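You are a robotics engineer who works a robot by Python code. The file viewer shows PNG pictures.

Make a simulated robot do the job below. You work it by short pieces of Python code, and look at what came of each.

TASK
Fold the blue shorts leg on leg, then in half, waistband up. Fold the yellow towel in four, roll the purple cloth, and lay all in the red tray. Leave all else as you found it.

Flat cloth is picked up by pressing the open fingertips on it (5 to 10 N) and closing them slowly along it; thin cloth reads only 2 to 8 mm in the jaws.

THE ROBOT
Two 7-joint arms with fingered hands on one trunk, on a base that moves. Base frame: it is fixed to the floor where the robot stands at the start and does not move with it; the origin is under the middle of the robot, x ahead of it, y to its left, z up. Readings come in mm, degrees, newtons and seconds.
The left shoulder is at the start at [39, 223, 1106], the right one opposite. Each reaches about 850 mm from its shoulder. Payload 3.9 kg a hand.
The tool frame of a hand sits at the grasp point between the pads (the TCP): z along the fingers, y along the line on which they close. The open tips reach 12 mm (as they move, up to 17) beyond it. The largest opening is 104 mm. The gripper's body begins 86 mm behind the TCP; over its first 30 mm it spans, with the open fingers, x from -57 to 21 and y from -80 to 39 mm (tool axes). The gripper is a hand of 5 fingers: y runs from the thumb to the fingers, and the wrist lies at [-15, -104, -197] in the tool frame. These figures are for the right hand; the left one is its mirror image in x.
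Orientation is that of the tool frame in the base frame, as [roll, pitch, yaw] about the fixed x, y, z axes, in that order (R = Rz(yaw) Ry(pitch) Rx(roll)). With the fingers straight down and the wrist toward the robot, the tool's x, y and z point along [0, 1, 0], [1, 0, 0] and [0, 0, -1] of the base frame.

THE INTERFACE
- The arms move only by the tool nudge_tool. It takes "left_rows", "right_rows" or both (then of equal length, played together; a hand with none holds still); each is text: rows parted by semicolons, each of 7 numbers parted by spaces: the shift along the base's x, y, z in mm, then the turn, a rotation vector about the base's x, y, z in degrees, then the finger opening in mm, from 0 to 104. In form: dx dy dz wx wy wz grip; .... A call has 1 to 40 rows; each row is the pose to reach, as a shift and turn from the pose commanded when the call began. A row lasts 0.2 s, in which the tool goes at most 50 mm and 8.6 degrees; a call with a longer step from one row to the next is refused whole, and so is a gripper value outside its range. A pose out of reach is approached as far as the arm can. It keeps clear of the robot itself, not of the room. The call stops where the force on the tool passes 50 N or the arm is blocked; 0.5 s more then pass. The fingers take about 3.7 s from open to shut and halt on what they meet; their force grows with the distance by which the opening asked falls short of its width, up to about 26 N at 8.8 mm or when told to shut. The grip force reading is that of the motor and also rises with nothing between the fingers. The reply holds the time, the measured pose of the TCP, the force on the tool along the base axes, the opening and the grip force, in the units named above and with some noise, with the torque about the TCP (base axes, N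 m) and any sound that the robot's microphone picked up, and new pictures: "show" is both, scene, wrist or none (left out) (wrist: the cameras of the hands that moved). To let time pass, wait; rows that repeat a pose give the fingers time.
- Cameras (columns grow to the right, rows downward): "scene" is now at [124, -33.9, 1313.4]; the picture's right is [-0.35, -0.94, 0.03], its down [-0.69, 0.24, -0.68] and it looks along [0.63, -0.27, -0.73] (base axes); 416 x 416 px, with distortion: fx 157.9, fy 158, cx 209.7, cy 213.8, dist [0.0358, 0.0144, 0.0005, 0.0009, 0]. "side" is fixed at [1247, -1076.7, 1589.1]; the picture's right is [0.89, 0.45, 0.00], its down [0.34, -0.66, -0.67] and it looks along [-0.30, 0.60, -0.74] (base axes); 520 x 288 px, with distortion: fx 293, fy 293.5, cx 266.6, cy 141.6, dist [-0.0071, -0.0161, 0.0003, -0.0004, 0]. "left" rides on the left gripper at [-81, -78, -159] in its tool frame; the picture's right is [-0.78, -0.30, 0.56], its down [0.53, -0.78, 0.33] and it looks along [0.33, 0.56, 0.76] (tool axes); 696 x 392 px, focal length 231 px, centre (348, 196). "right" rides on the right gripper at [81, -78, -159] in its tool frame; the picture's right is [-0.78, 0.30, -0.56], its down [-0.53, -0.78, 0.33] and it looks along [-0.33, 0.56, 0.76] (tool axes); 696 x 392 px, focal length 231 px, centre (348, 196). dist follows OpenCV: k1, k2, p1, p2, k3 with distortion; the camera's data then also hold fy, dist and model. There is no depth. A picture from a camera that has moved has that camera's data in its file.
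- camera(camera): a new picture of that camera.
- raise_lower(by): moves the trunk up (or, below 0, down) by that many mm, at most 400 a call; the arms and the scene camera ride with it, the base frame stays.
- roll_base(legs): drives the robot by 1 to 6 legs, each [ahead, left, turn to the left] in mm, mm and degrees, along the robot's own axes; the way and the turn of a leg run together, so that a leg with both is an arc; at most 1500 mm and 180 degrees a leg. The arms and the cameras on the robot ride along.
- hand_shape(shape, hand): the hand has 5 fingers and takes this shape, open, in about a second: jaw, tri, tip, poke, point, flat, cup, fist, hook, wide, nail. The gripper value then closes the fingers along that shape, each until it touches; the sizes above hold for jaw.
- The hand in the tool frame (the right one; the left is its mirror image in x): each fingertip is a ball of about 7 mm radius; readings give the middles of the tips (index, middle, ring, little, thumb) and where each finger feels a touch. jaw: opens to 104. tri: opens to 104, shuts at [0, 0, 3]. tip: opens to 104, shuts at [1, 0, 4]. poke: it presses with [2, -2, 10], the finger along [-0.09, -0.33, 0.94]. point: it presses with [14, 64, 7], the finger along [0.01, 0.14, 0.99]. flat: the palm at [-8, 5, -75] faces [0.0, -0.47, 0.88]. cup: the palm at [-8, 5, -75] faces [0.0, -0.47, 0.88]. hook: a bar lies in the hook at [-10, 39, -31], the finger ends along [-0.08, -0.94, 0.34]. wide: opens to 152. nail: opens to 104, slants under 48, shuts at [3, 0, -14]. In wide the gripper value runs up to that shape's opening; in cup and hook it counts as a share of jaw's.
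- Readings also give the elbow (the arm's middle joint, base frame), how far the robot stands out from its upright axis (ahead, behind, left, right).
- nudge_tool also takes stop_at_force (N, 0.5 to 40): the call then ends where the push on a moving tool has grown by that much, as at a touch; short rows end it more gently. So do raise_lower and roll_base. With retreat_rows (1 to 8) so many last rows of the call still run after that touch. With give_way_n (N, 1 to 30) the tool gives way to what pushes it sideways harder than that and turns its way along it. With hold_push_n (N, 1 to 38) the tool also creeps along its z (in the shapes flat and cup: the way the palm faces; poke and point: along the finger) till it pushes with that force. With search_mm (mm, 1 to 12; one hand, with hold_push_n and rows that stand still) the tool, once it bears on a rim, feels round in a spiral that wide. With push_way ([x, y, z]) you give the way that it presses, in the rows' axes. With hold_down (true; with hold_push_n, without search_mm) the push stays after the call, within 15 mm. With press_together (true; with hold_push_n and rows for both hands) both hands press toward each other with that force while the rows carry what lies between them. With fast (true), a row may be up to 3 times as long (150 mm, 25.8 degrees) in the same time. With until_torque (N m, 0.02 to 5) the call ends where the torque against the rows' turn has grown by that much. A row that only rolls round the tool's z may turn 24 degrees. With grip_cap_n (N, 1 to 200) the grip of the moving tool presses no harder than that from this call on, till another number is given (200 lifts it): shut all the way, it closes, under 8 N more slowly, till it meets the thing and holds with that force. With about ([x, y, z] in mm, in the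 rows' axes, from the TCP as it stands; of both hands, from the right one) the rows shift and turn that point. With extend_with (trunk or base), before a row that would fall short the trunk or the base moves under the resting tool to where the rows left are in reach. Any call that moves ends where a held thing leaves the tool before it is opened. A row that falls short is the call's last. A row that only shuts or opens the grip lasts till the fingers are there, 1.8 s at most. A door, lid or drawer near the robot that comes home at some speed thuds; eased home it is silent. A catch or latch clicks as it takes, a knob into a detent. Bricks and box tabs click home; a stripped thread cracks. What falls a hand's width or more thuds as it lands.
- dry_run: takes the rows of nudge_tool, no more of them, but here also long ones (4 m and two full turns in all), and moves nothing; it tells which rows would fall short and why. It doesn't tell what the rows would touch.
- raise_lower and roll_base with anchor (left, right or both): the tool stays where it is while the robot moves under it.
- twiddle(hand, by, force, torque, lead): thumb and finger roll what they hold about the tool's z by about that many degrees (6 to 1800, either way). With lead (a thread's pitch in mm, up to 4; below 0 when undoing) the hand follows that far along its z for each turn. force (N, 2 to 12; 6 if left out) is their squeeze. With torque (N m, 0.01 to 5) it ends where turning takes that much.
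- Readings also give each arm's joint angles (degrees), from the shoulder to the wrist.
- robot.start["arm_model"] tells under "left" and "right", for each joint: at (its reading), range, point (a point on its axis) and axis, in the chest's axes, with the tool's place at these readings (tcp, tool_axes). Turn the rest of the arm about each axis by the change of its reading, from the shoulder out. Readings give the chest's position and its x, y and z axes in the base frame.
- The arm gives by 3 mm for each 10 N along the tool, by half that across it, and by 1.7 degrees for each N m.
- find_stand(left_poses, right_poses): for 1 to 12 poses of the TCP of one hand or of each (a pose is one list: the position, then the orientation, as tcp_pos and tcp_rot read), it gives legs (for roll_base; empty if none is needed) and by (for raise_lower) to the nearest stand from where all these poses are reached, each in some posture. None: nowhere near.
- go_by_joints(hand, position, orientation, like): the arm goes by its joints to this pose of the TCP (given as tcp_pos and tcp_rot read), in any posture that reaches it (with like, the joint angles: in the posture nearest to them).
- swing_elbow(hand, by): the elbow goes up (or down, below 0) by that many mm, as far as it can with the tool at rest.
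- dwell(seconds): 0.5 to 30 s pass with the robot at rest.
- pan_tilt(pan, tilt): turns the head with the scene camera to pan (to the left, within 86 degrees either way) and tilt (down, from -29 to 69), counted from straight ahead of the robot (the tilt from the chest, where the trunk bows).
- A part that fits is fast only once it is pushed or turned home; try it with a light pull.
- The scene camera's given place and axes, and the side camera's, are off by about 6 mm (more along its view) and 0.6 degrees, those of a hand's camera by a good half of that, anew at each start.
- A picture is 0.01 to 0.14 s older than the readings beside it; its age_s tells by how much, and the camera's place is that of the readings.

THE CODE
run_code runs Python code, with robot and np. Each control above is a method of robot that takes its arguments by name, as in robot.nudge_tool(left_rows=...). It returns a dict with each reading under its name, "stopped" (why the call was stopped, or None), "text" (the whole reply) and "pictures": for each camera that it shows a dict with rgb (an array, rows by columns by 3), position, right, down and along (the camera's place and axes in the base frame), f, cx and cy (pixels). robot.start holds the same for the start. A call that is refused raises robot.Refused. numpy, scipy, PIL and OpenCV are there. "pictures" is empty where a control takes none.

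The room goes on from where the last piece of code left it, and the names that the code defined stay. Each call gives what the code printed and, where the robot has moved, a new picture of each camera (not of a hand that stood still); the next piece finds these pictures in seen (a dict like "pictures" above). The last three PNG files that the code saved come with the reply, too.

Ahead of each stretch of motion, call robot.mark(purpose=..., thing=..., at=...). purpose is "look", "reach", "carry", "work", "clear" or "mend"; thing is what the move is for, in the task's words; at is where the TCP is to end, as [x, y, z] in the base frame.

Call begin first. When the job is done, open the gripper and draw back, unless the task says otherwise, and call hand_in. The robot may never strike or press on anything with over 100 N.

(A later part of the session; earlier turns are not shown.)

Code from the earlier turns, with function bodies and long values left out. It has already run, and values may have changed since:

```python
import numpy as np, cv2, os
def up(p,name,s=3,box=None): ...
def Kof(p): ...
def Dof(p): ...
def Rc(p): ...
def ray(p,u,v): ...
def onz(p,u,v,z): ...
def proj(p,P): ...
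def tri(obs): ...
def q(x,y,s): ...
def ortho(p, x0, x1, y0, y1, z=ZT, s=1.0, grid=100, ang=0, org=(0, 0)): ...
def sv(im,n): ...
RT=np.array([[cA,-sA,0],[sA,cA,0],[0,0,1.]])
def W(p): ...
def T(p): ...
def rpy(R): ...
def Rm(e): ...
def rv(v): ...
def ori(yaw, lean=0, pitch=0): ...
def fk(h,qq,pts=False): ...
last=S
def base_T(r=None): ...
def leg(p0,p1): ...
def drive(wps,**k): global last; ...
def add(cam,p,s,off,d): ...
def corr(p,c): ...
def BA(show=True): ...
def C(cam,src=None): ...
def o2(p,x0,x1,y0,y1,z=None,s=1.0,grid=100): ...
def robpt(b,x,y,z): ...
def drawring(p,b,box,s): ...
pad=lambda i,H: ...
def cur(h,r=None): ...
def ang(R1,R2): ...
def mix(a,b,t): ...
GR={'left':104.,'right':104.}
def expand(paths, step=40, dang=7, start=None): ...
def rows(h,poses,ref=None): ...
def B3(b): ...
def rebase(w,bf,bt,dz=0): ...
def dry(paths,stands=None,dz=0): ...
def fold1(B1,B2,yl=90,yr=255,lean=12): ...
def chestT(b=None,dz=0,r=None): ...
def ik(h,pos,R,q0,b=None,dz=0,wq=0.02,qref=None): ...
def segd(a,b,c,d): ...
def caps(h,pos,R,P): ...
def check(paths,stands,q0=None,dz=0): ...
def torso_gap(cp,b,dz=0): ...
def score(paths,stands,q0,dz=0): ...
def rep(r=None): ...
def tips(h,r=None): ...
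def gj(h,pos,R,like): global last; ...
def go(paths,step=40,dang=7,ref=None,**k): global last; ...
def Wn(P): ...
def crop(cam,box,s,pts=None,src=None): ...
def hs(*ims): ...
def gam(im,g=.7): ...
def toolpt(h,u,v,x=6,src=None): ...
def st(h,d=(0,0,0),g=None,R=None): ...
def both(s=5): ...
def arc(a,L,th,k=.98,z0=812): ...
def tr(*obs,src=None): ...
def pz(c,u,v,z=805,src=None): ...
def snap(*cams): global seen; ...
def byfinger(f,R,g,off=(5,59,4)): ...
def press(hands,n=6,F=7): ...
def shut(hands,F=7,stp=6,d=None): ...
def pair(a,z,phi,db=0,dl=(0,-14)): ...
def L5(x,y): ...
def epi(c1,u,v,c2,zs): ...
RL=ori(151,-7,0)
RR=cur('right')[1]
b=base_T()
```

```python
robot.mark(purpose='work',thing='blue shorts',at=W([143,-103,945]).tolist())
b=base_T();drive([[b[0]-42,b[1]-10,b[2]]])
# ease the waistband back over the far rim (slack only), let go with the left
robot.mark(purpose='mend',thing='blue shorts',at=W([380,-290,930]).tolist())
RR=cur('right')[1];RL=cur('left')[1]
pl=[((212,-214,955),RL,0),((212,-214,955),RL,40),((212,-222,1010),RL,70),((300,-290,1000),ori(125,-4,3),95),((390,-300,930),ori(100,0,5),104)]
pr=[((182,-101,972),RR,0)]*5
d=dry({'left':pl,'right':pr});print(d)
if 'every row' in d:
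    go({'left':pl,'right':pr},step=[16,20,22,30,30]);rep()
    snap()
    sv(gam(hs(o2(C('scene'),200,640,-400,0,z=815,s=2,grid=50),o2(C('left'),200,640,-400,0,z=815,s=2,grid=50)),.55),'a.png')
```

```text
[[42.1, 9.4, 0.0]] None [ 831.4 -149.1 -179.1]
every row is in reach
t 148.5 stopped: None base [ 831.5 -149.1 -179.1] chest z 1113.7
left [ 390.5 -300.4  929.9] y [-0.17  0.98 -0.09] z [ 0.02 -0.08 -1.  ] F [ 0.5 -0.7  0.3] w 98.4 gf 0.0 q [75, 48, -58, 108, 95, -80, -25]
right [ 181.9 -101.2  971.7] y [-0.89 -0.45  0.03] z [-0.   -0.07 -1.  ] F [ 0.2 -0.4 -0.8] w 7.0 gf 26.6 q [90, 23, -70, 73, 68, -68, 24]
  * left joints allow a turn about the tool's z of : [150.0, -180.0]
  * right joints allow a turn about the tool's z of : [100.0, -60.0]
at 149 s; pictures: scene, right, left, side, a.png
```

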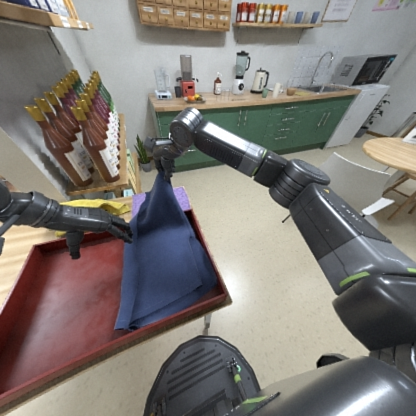

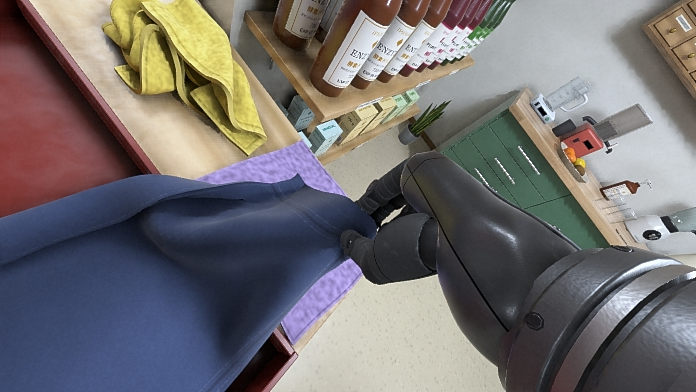

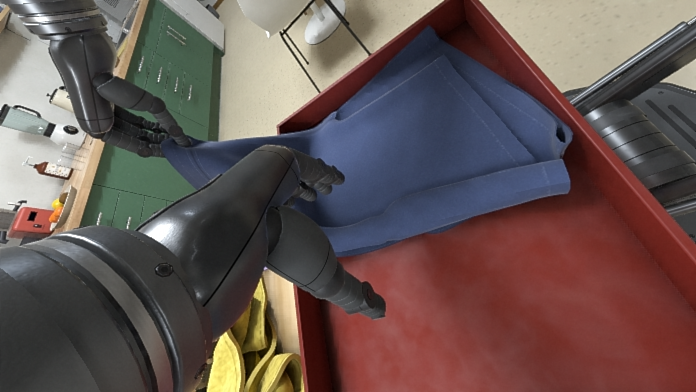

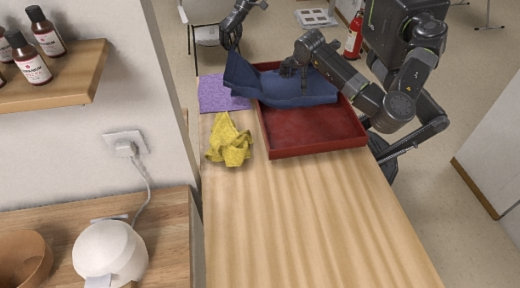

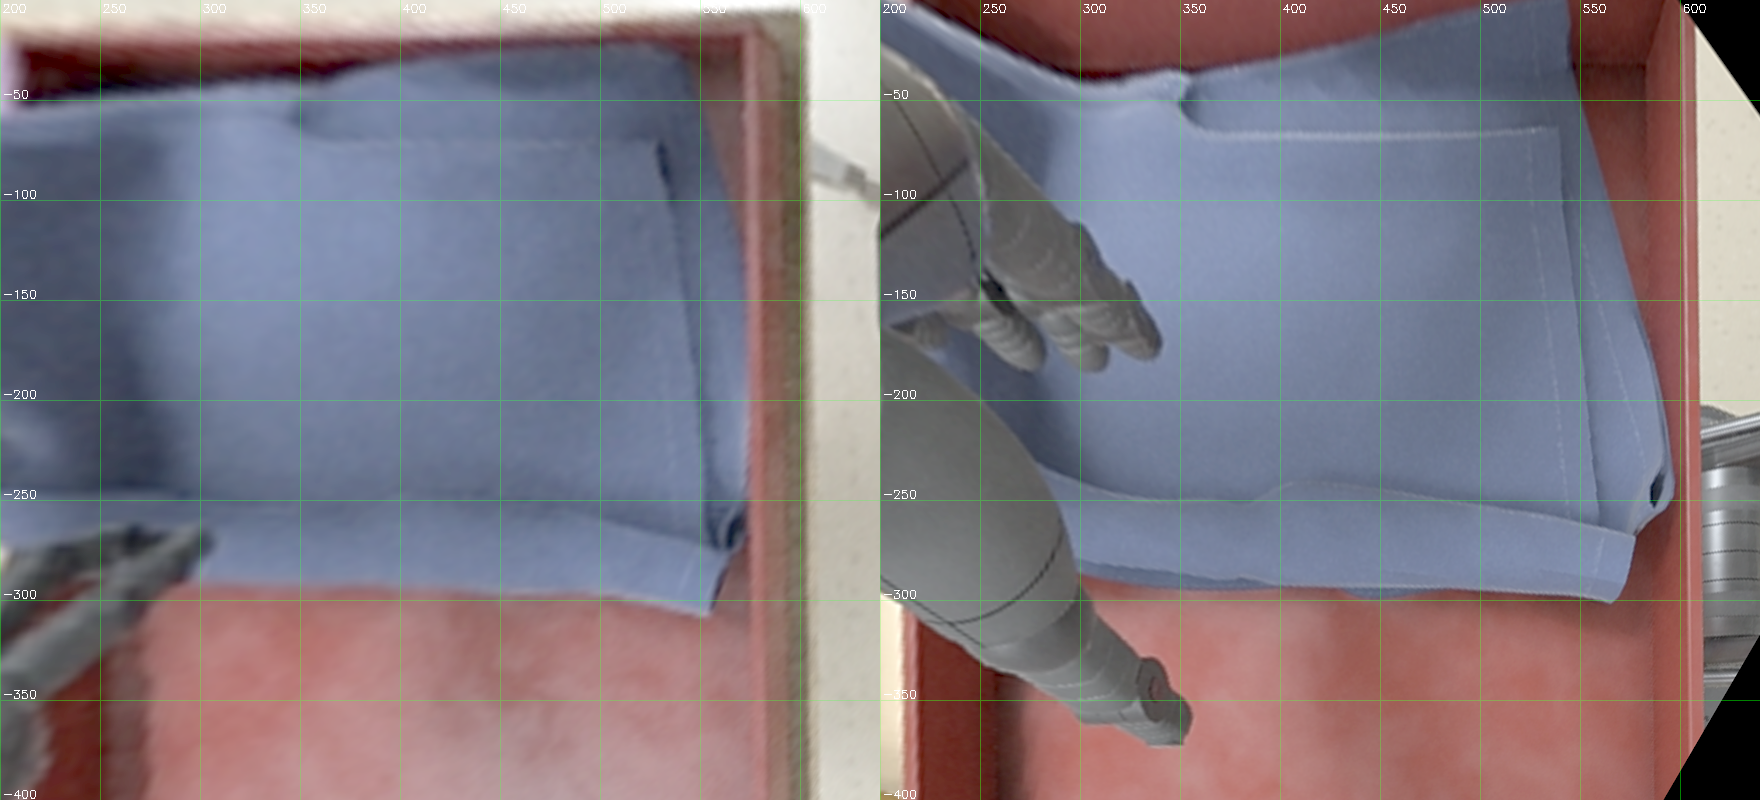

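```python
def bythumb(f,R,g): return byfinger(f,R,g,off=(-.3,-58.8,1.6))
Rt=ori(103,0,-12)
pl=[bythumb((520,-270,915),ori(101,0,-5),104),bythumb((569,-226,885),Rt,104),bythumb((569,-226,834),Rt,104)]
print(score({'left':pl,'right':[st('right')]*3},[base_T()]*3,{h:last[h+'_joint angles'] for h in GR}));d=dry({'left':pl});print(d)
if 'every row' in d:
    robot.mark(purpose='mend',thing='blue shorts',at=W(pl[-1][0]).tolist())
    go({'left':pl},step=[30,25,14])
    go({'left':[st('left')]*7},hold_push_n=4,push_way=[0,0,-1]);rep();print(tips('left'))
    snap('left');sv(gam(crop('left',(300,150,560,392),4),.55),'a.png')
```

```text
{'err': 10, 'gap': 202, 'torso': 42, 'marg': 3}
every row is in reach
t 153.1 stopped: None base [ 831.5 -149.1 -179.1] chest z 1113.6
left [ 555.7 -169.9  838.3] y [-0.22  0.95  0.21] z [-0.05  0.2  -0.98] F [ 0.2 -0.4  0.4] w 98.4 gf 0.0 q [50, 47, -68, 141, 55, -55, 8]
right [ 182.  -101.   971.6] y [-0.89 -0.45  0.03] z [-0.   -0.07 -1.  ] F [ 0.2 -0.  -0.9] w 7.0 gf 25.4 q [90, 23, -70, 73, 68, -68, 24]
  * left_mean force : [0.31, -0.43, 0.34]
  * right_mean force : [0.24, 0.02, -0.92]
  * left joints allow a turn about the tool's z of : [260.0, -10.0]
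[[ 548.3 -111.9  847.8]
 [ 531.4 -115.   847.2]
 [ 515.1 -118.9  850.1]
 [ 502.6 -130.2  868.6]
 [ 568.7 -226.6  824.5]]
at 153 s; pictures: scene, left, side, a.png
```

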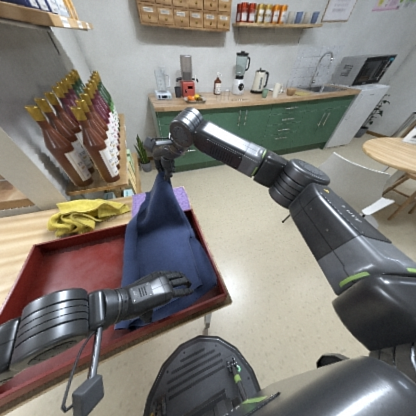

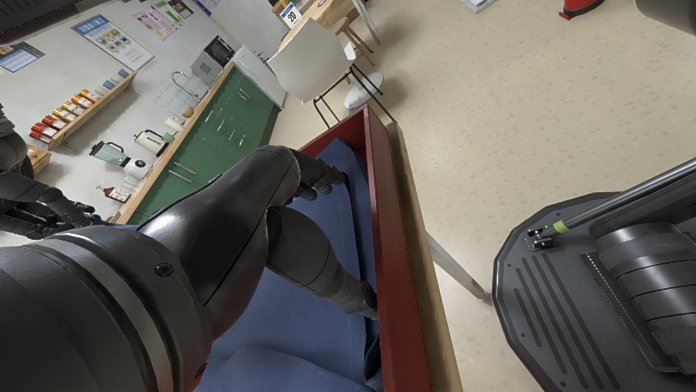

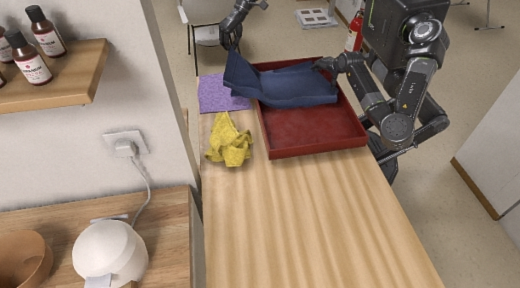

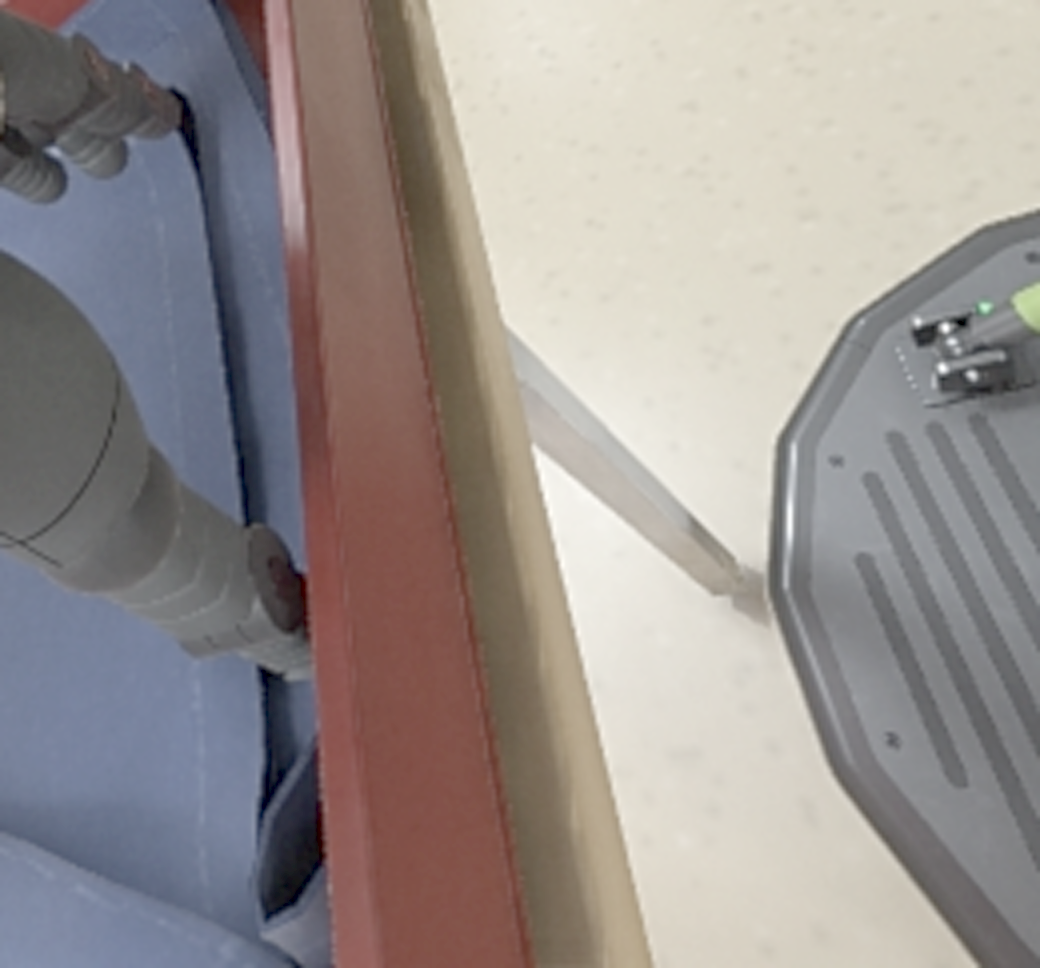

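```python
go({'left':[st('left',(0,0,-7))]+[st('left',(0,0,-7))]*4},hold_push_n=4,push_way=[0,0,-1]);print(tips('left')[4],RT.T@np.array(last['left_force']),last.get('left_touch'))
if last['left_force'][2]>2:
    go({'left':[st('left',(-14,-28,0)),st('left',(-36,-68,0))]},step=8,hold_push_n=4,push_way=[0,0,-1]);rep();print(tips('left')[4])
    p,R=cur('left')
    go({'left':[(p+[0,0,30],R,104),((470,-270,915),ori(98,0,0),104)]},step=25);rep()
    snap()
    sv(gam(hs(o2(C('scene'),200,640,-400,0,z=815,s=2,grid=50),o2(C('left'),200,640,-400,0,z=815,s=2,grid=50)),.55),'a.png')
```

```text
[ 568.9 -227.4  814.8] [-0.09160526 -1.3006185   3.2       ] None
t 157.2 stopped: None base [ 831.5 -149.1 -179.1] chest z 1113.6
left [ 519.9 -237.9  828.6] y [-0.23  0.95  0.2 ] z [-0.04  0.2  -0.98] F [0.9 0.7 2.7] w 93.2 gf 0.0 q [52, 61, -66, 135, 74, -45, -12]
right [ 182.  -101.1  971.5] y [-0.89 -0.45  0.03] z [-0.   -0.07 -1.  ] F [ 0.2 -0.  -0.9] w 7.0 gf 25.8 q [90, 23, -70, 73, 68, -68, 24]
  * left joints allow a turn about the tool's z of : [210.0, -20.0]
[ 532.9 -288.   816.5]
t 159.5 stopped: None base [ 831.5 -149.1 -179.1] chest z 1113.6
left [ 469.5 -270.   912.5] y [-0.14  0.99  0.01] z [-0.  0. -1.] F [ 0.  -0.5  0.3] w 98.8 gf 0.1 q [71, 55, -61, 126, 94, -69, -17]
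right [ 181.9 -101.   971.6] y [-0.89 -0.45  0.03] z [-0.   -0.07 -1.  ] F [ 0.2 -0.3 -1. ] w 7.0 gf 26.1 q [90, 23, -70, 73, 68, -68, 24]
  * left joints allow a turn about the tool's z of : [180.0, -150.0]
at 159 s; pictures: scene, left, side, a.png
```

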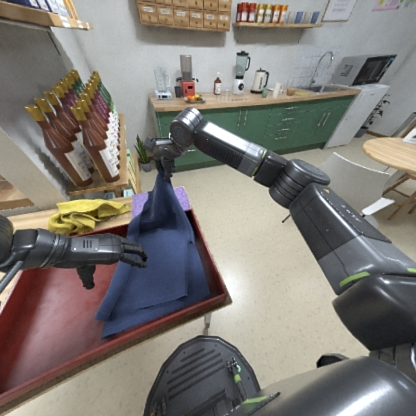

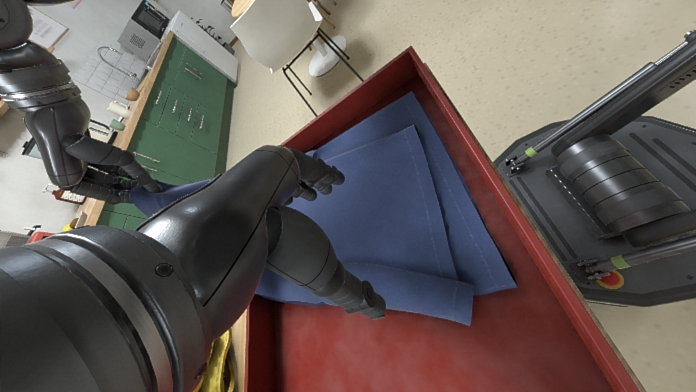

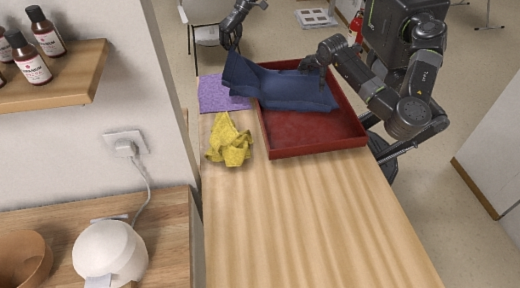

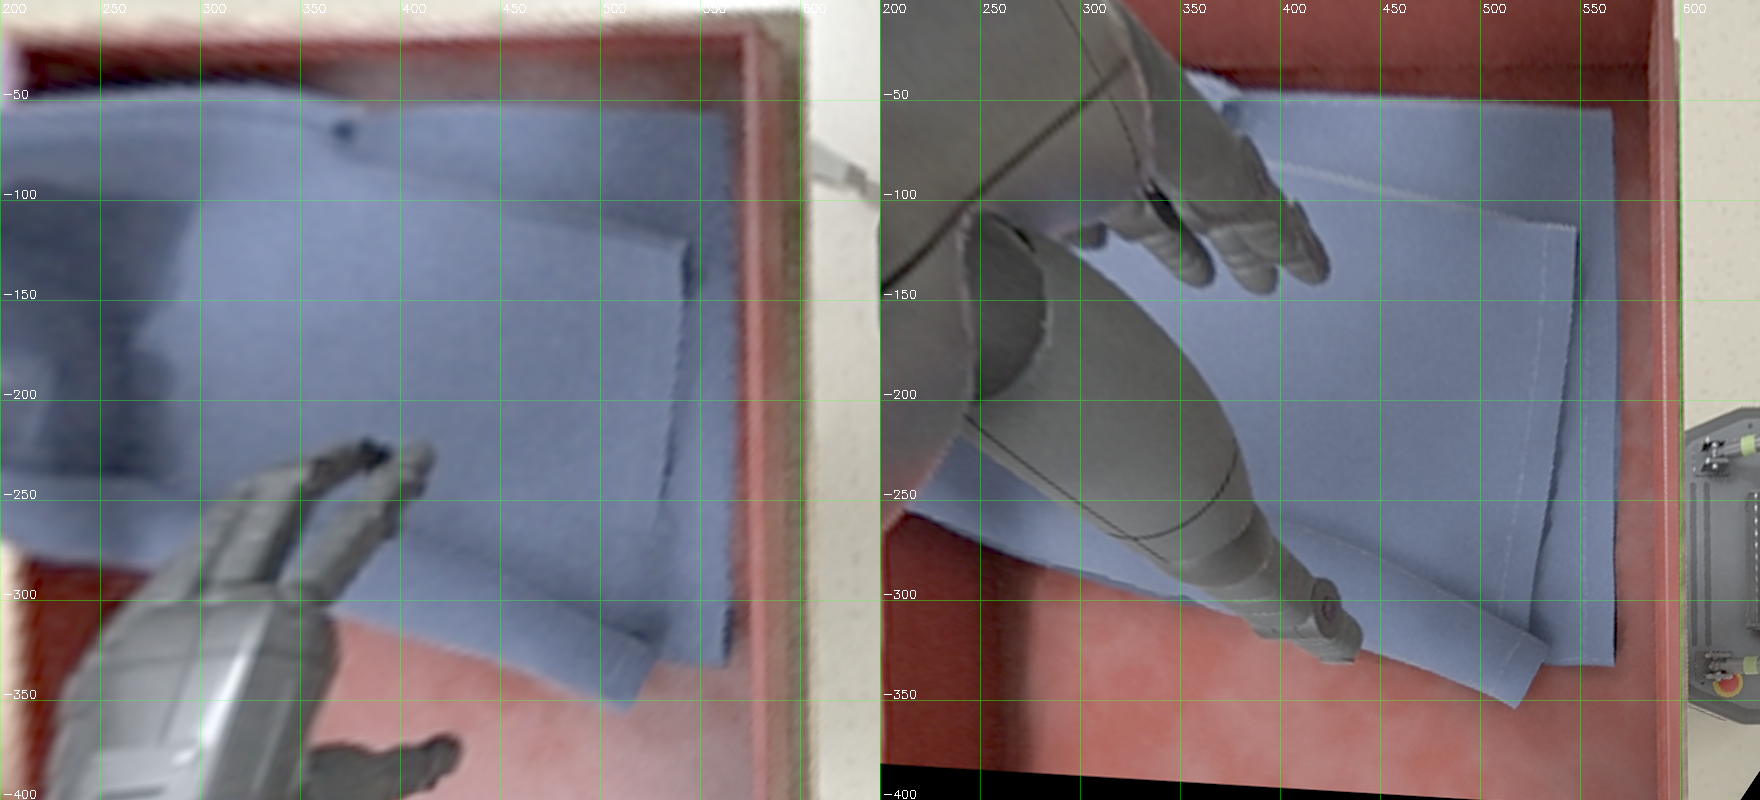

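```python
sv(gam(hs(crop('left',(330,230,530,350),5),crop('scene',(85,250,165,345),7)),.5),'a.png')
sv(gam(hs(crop('right',(0,150,360,330),3),crop('side',(210,40,360,120),5)),.5),'b.png')
```

```text
at 159 s; pictures: a.png, b.png
```

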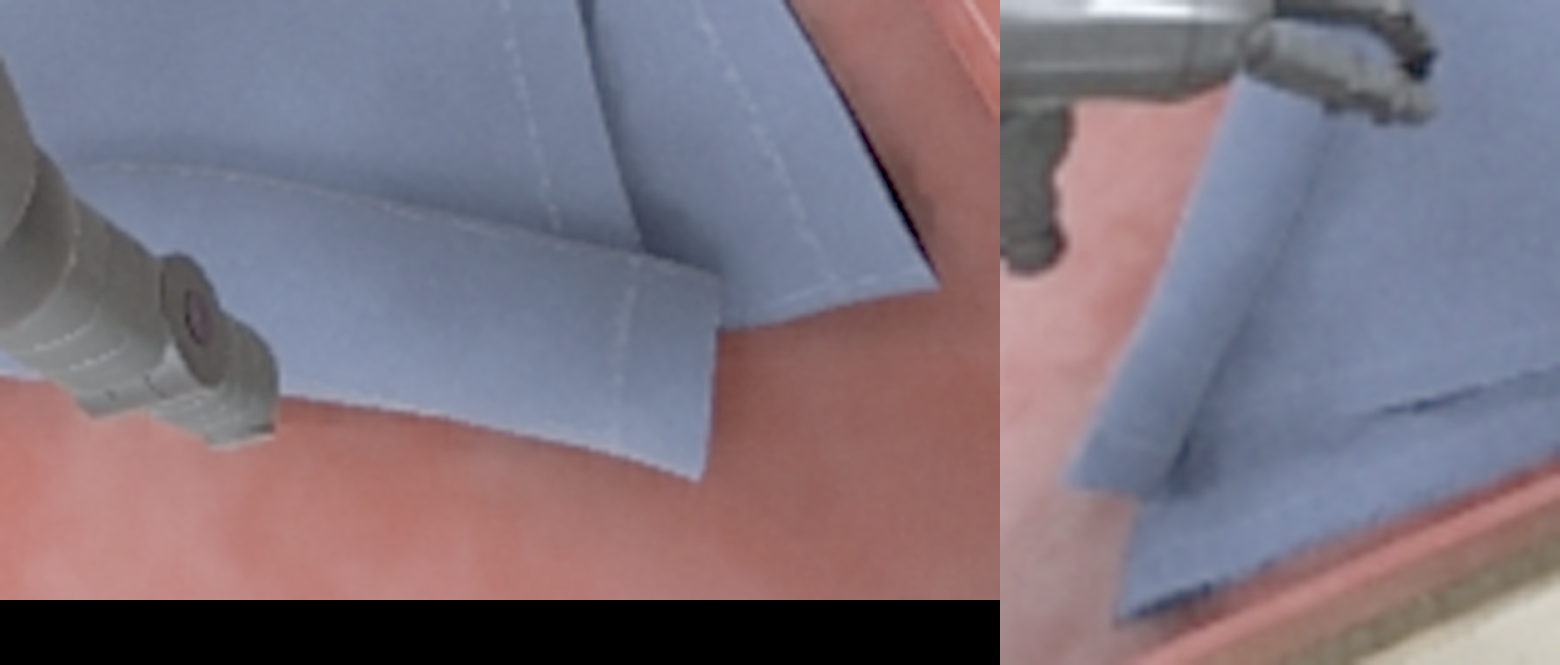

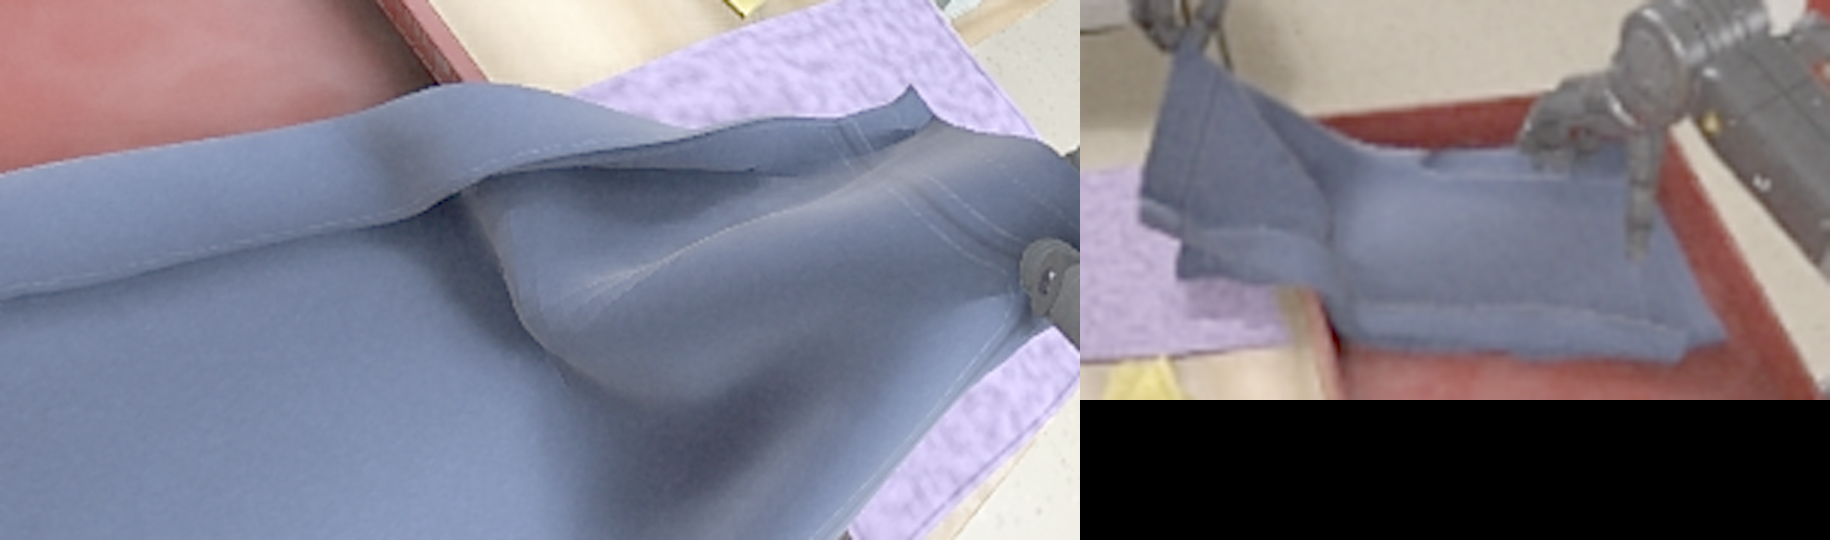

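```python
Rk=ori(88,0,5)
fs=[(500,-262,865),(504,-268,824),(498,-330,824),(490,-368,831),(430,-356,831),(345,-330,832),(335,-345,880),(380,-330,930)]
pl=[byfinger(f,Rk,104) for f in fs]
print(score({'left':pl,'right':[st('right')]*len(pl)},[base_T()]*len(pl),{h:last[h+'_joint angles'] for h in GR}));d=dry({'left':pl});print(d)
if 'every row' in d:
    robot.mark(purpose='mend',thing='blue shorts',at=W(pl[-3][0]).tolist())
    go({'left':pl},step=[25,12,11,12,16,16,25,30]);rep()
    snap()
    sv(gam(hs(o2(C('scene'),200,640,-420,0,z=815,s=2,grid=50),o2(C('left'),200,640,-420,0,z=815,s=2,grid=50)),.55),'a.png')
```

```text
{'err': 0, 'gap': 232, 'torso': 153, 'marg': 16}
every row is in reach
t 166.4 stopped: None base [ 831.5 -149.1 -179.1] chest z 1113.3
left [ 383.2 -388.1  938.7] y [ 0.03  1.   -0.09] z [-0.01 -0.09 -1.  ] F [ 0.4 -0.7  0.2] w 98.8 gf 0.1 q [77, 56, -58, 99, 107, -87, -50]
right [ 182.2 -101.3  971.8] y [-0.89 -0.45  0.03] z [-0.   -0.07 -1.  ] F [ 0.4 -0.2 -0.8] w 7.0 gf 25.6 q [90, 23, -70, 73, 68, -68, 24]
  * left joints allow a turn about the tool's z of : [130.0, -200.0]
at 166 s; pictures: scene, left, side, a.png
```

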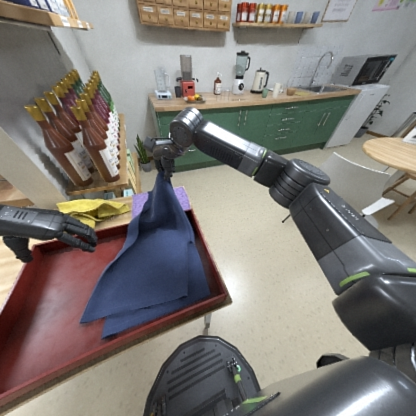

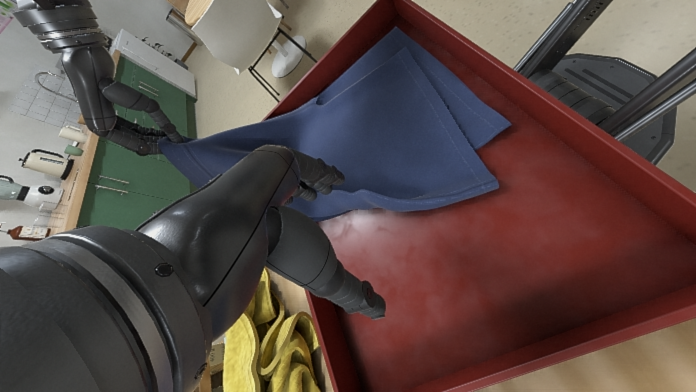

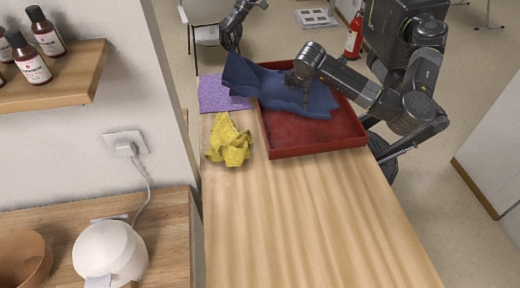

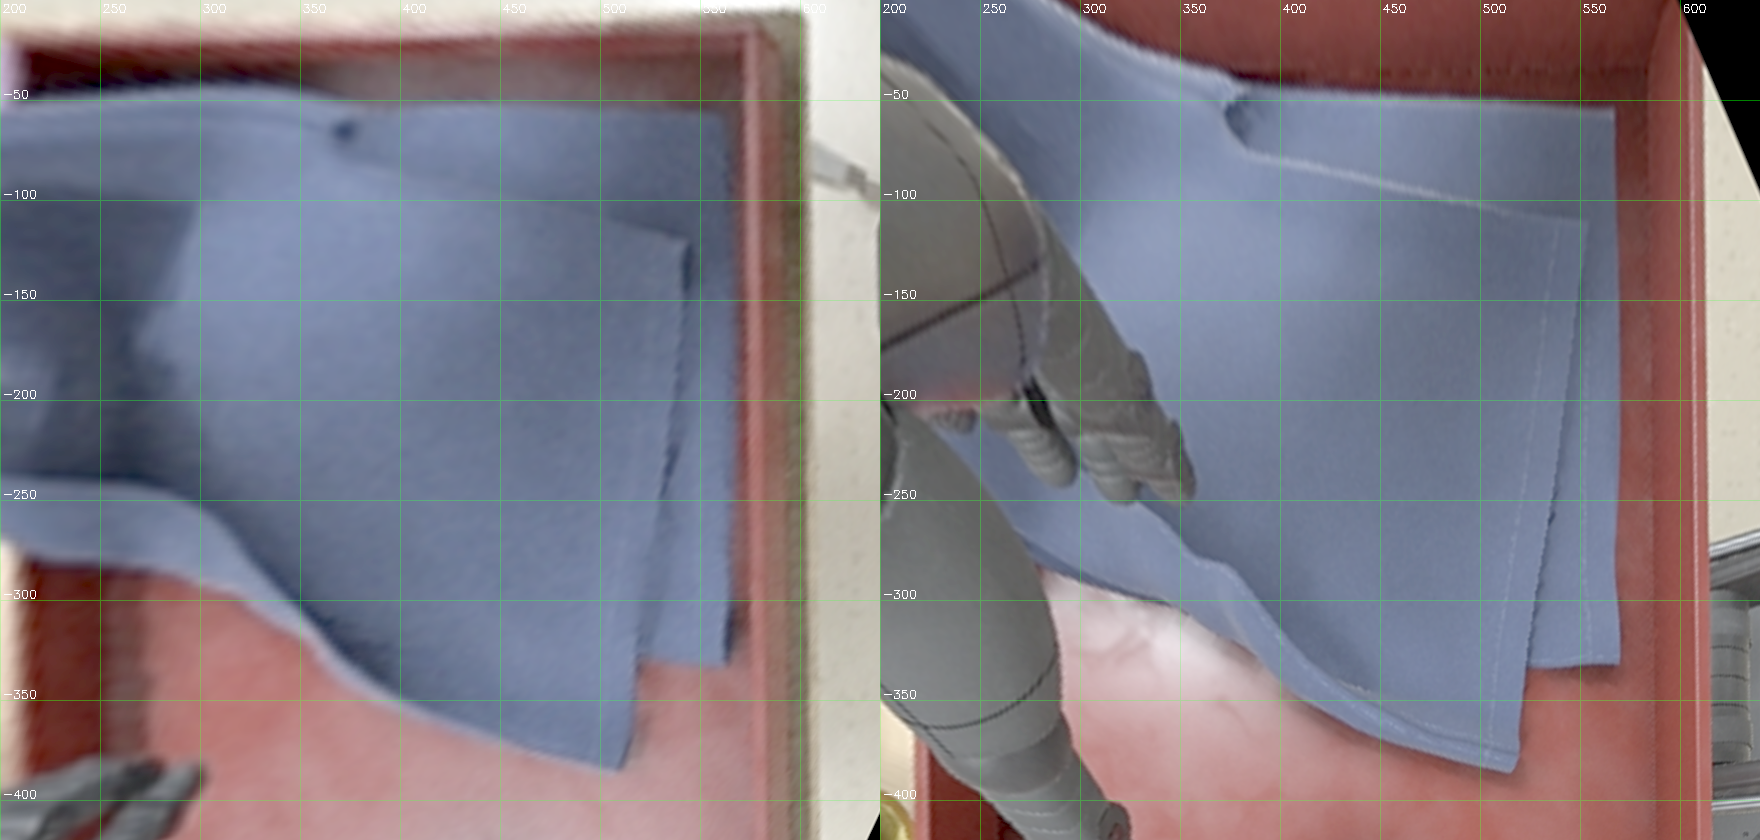

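```python
Rk=ori(84,0,1)
pl=[((470,-260,900),ori(86),60),((522,-163,865),Rk,38),((522,-163,836),Rk,38)]
d=dry({'left':pl});print(d)
if 'every row' in d:
    robot.mark(purpose='mend',thing='blue shorts',at=W([522,-163,822]).tolist())
    go({'left':pl},step=[35,28,15]);press(['left'],7,5);print(tips('left'),last['left_force'])
    shut(['left'],5,6);print(last['left_gripper_width'])
    go({'left':[st('left',(2,4,42))]},step=12);rep()
    snap('scene','left')
    sv(gam(hs(crop('scene',(70,220,240,350),5),crop('left',(300,130,520,330),4)),.5),'a.png')
```

```text
every row is in reach
[[ 531.1 -138.2  819.9]
 [ 514.  -136.3  819.8]
 [ 497.  -134.   823.7]
 [ 483.5 -130.4  834.6]
 [ 518.9 -190.8  820.8]] [0.3, -0.8, 0.9]
31.1
t 174.1 stopped: None base [ 831.5 -149.1 -179.1] chest z 1112.4
left [ 524.5 -160.3  863.4] y [ 0.1   0.99 -0.02] z [ 0.01 -0.02 -1.  ] F [ 0.  -0.6  0.2] w 3.7 gf 0.1 q [70, 35, -72, 126, 82, -69, -11]
right [ 181.9 -100.6  971.6] y [-0.89 -0.45  0.03] z [-0.   -0.07 -1.  ] F [ 0.2  0.1 -0.9] w 7.0 gf 26.4 q [90, 23, -70, 73, 68, -68, 24]
  * left joints allow a turn about the tool's z of : [190.0, -150.0]
at 174 s; pictures: scene, left, side, a.png
```

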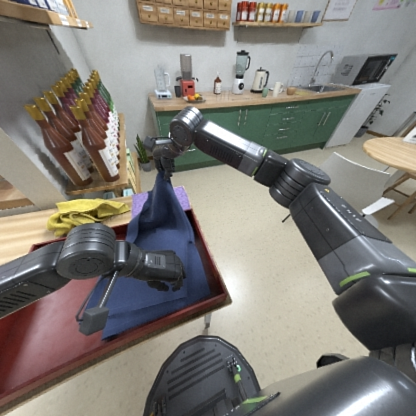

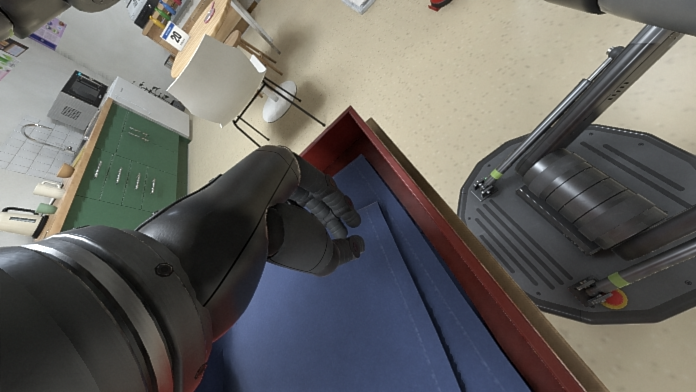

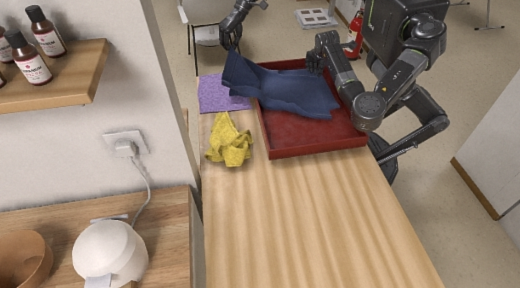

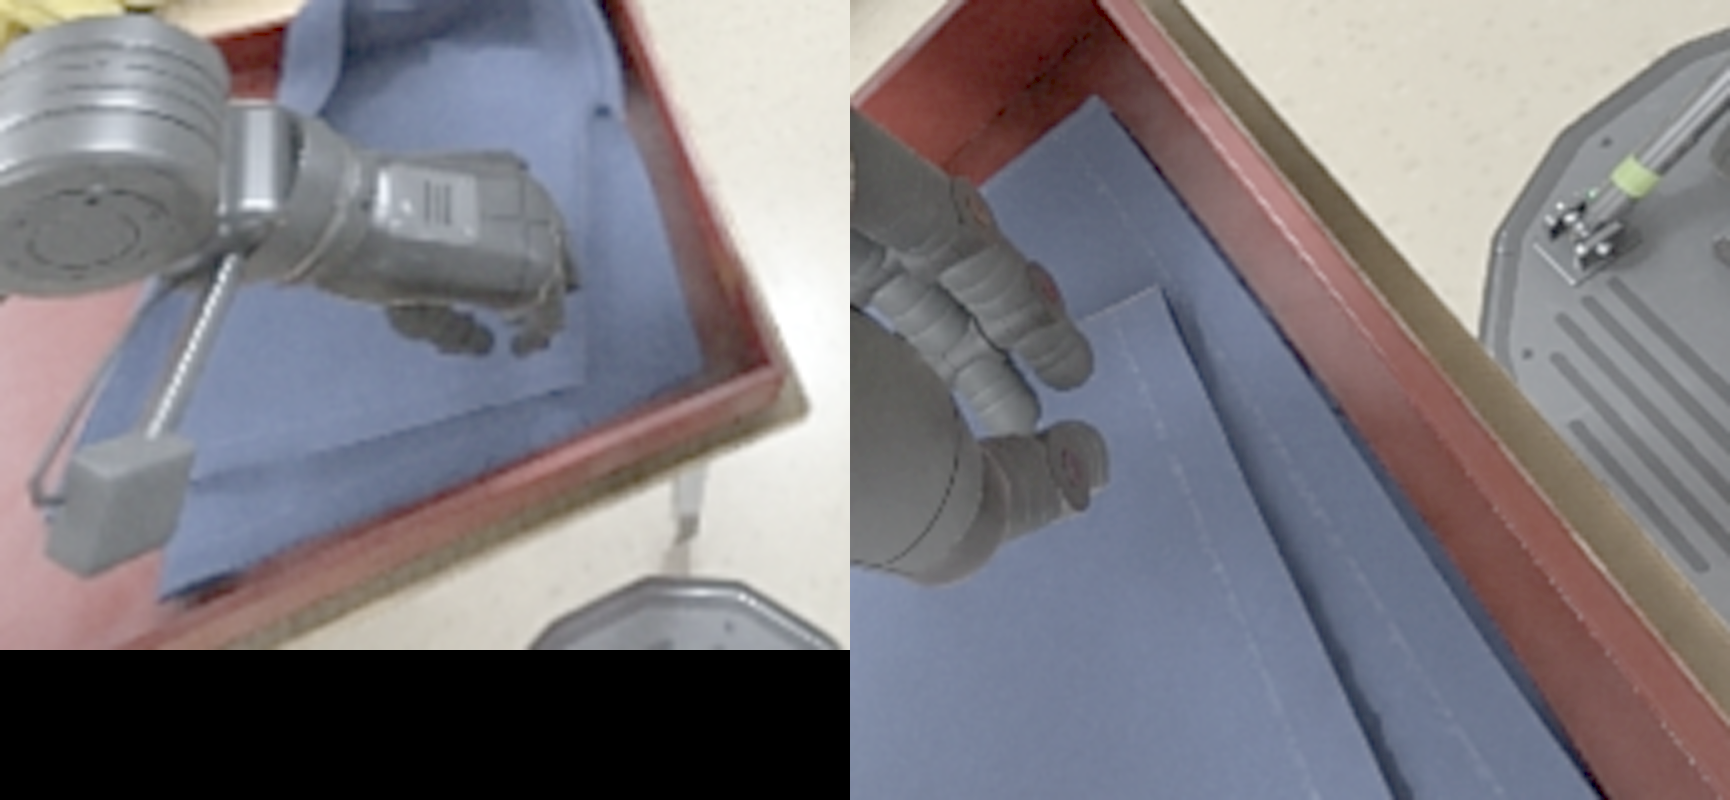

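```python
def press_until(hands,F=7,n=4,tries=4,**k):
    for i in range(tries):
        go({h:[st(h)]*n for h in hands},hold_push_n=F,**k)
        f=[last[h+'_force'][2] for h in hands]
        if min(f)>0.65*F: break
    print('pressed',f,[cur(h)[0].round(1).tolist() for h in hands],[last[h+'_gripper_width'] for h in hands]);return min(f)>0.6*F
go({'left':[((522,-163,850),Rk,38),((522,-163,834),Rk,38),((522,-163,821),Rk,38)]},step=7)
if press_until(['left'],6):
    shut(['left'],6,6);print(last['left_gripper_width'],last['left_grip_force'])
    go({'left':[st('left'),st('left',(2,4,42))]},step=12);rep()
    snap('scene','left')
    sv(gam(hs(crop('scene',(70,220,240,350),5),crop('left',(300,130,520,330),4)),.5),'a.png')
```

```text
pressed [6.0] [[521.6, -162.6, 821.5]] [38.1]
9.2 26.2
t 182.2 stopped: None base [ 831.5 -149.1 -179.1] chest z 1112.4
left [ 523.8 -158.9  860. ] y [ 0.1   0.99 -0.02] z [-0.   -0.02 -1.  ] F [-0.3 -0.7  0. ] w 8.9 gf 25.4 q [69, 35, -72, 126, 80, -69, -11]
right [ 181.9 -100.6  971.7] y [-0.89 -0.45  0.03] z [-0.   -0.07 -1.  ] F [ 0.3  0.  -0.8] w 7.0 gf 25.9 q [90, 23, -70, 73, 68, -68, 24]
  * left joints allow a turn about the tool's z of : [190.0, -140.0]
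at 182 s; pictures: scene, left, side, a.png
```

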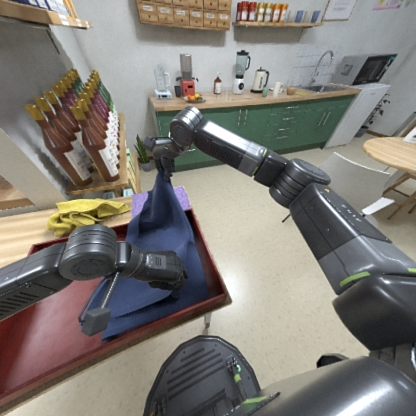

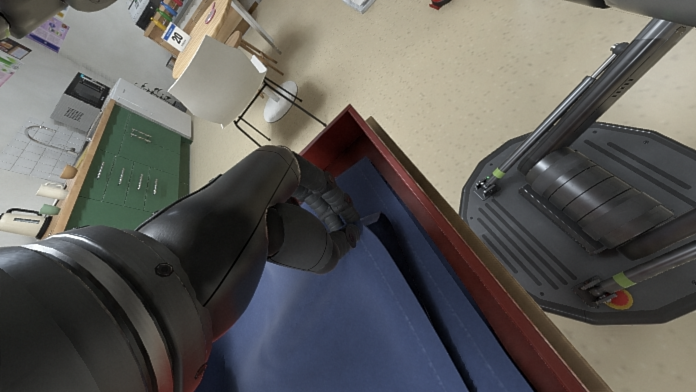

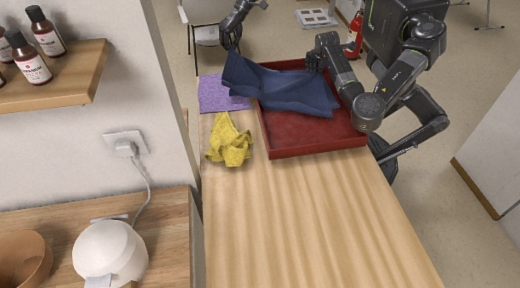

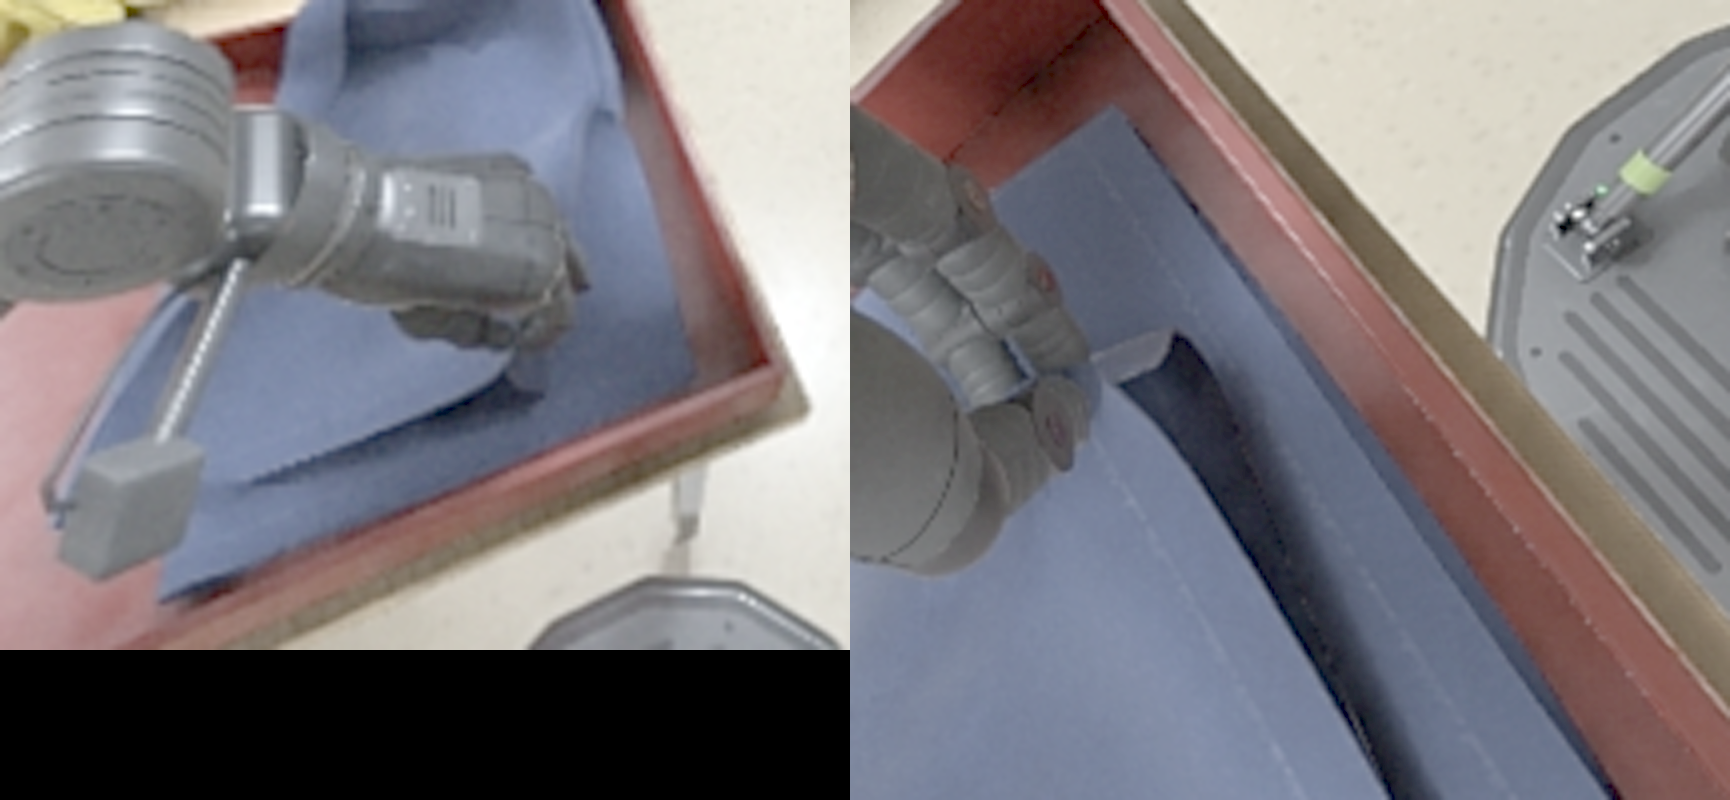

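```python
R2=ori(91,0,1)
robot.mark(purpose='mend',thing='blue shorts',at=W([548,-110,826]).tolist())
go({'left':[((540,-135,856),ori(88,0,1),0),((550,-113,842),R2,0),((548,-113,826),R2,0),((548,-106,826),R2,18),((548,-99,826),R2,34),((546,-102,870),R2,36),((440,-230,930),ori(110),70)]},step=[10,10,8,8,8,16,35]);rep()
snap()
sv(gam(hs(o2(C('scene'),200,640,-420,0,z=815,s=2,grid=50),o2(C('left'),200,640,-420,0,z=815,s=2,grid=50)),.55),'a.png')
```

```text
t 187.1 stopped: None base [ 831.5 -149.1 -179.1] chest z 1113.1
left [ 440.2 -230.4  930. ] y [-0.34  0.94 -0.  ] z [ 0. -0. -1.] F [ 0.1 -0.6  0.2] w 69.9 gf 0.1 q [74, 45, -61, 123, 83, -72, 2]
right [ 182.1 -101.1  971.6] y [-0.89 -0.45  0.03] z [-0.   -0.07 -1.  ] F [ 0.3 -0.1 -0.9] w 7.0 gf 25.5 q [90, 23, -70, 73, 68, -68, 24]
  * left joints allow a turn about the tool's z of : [180.0, -150.0]
at 187 s; pictures: scene, left, side, a.png
```

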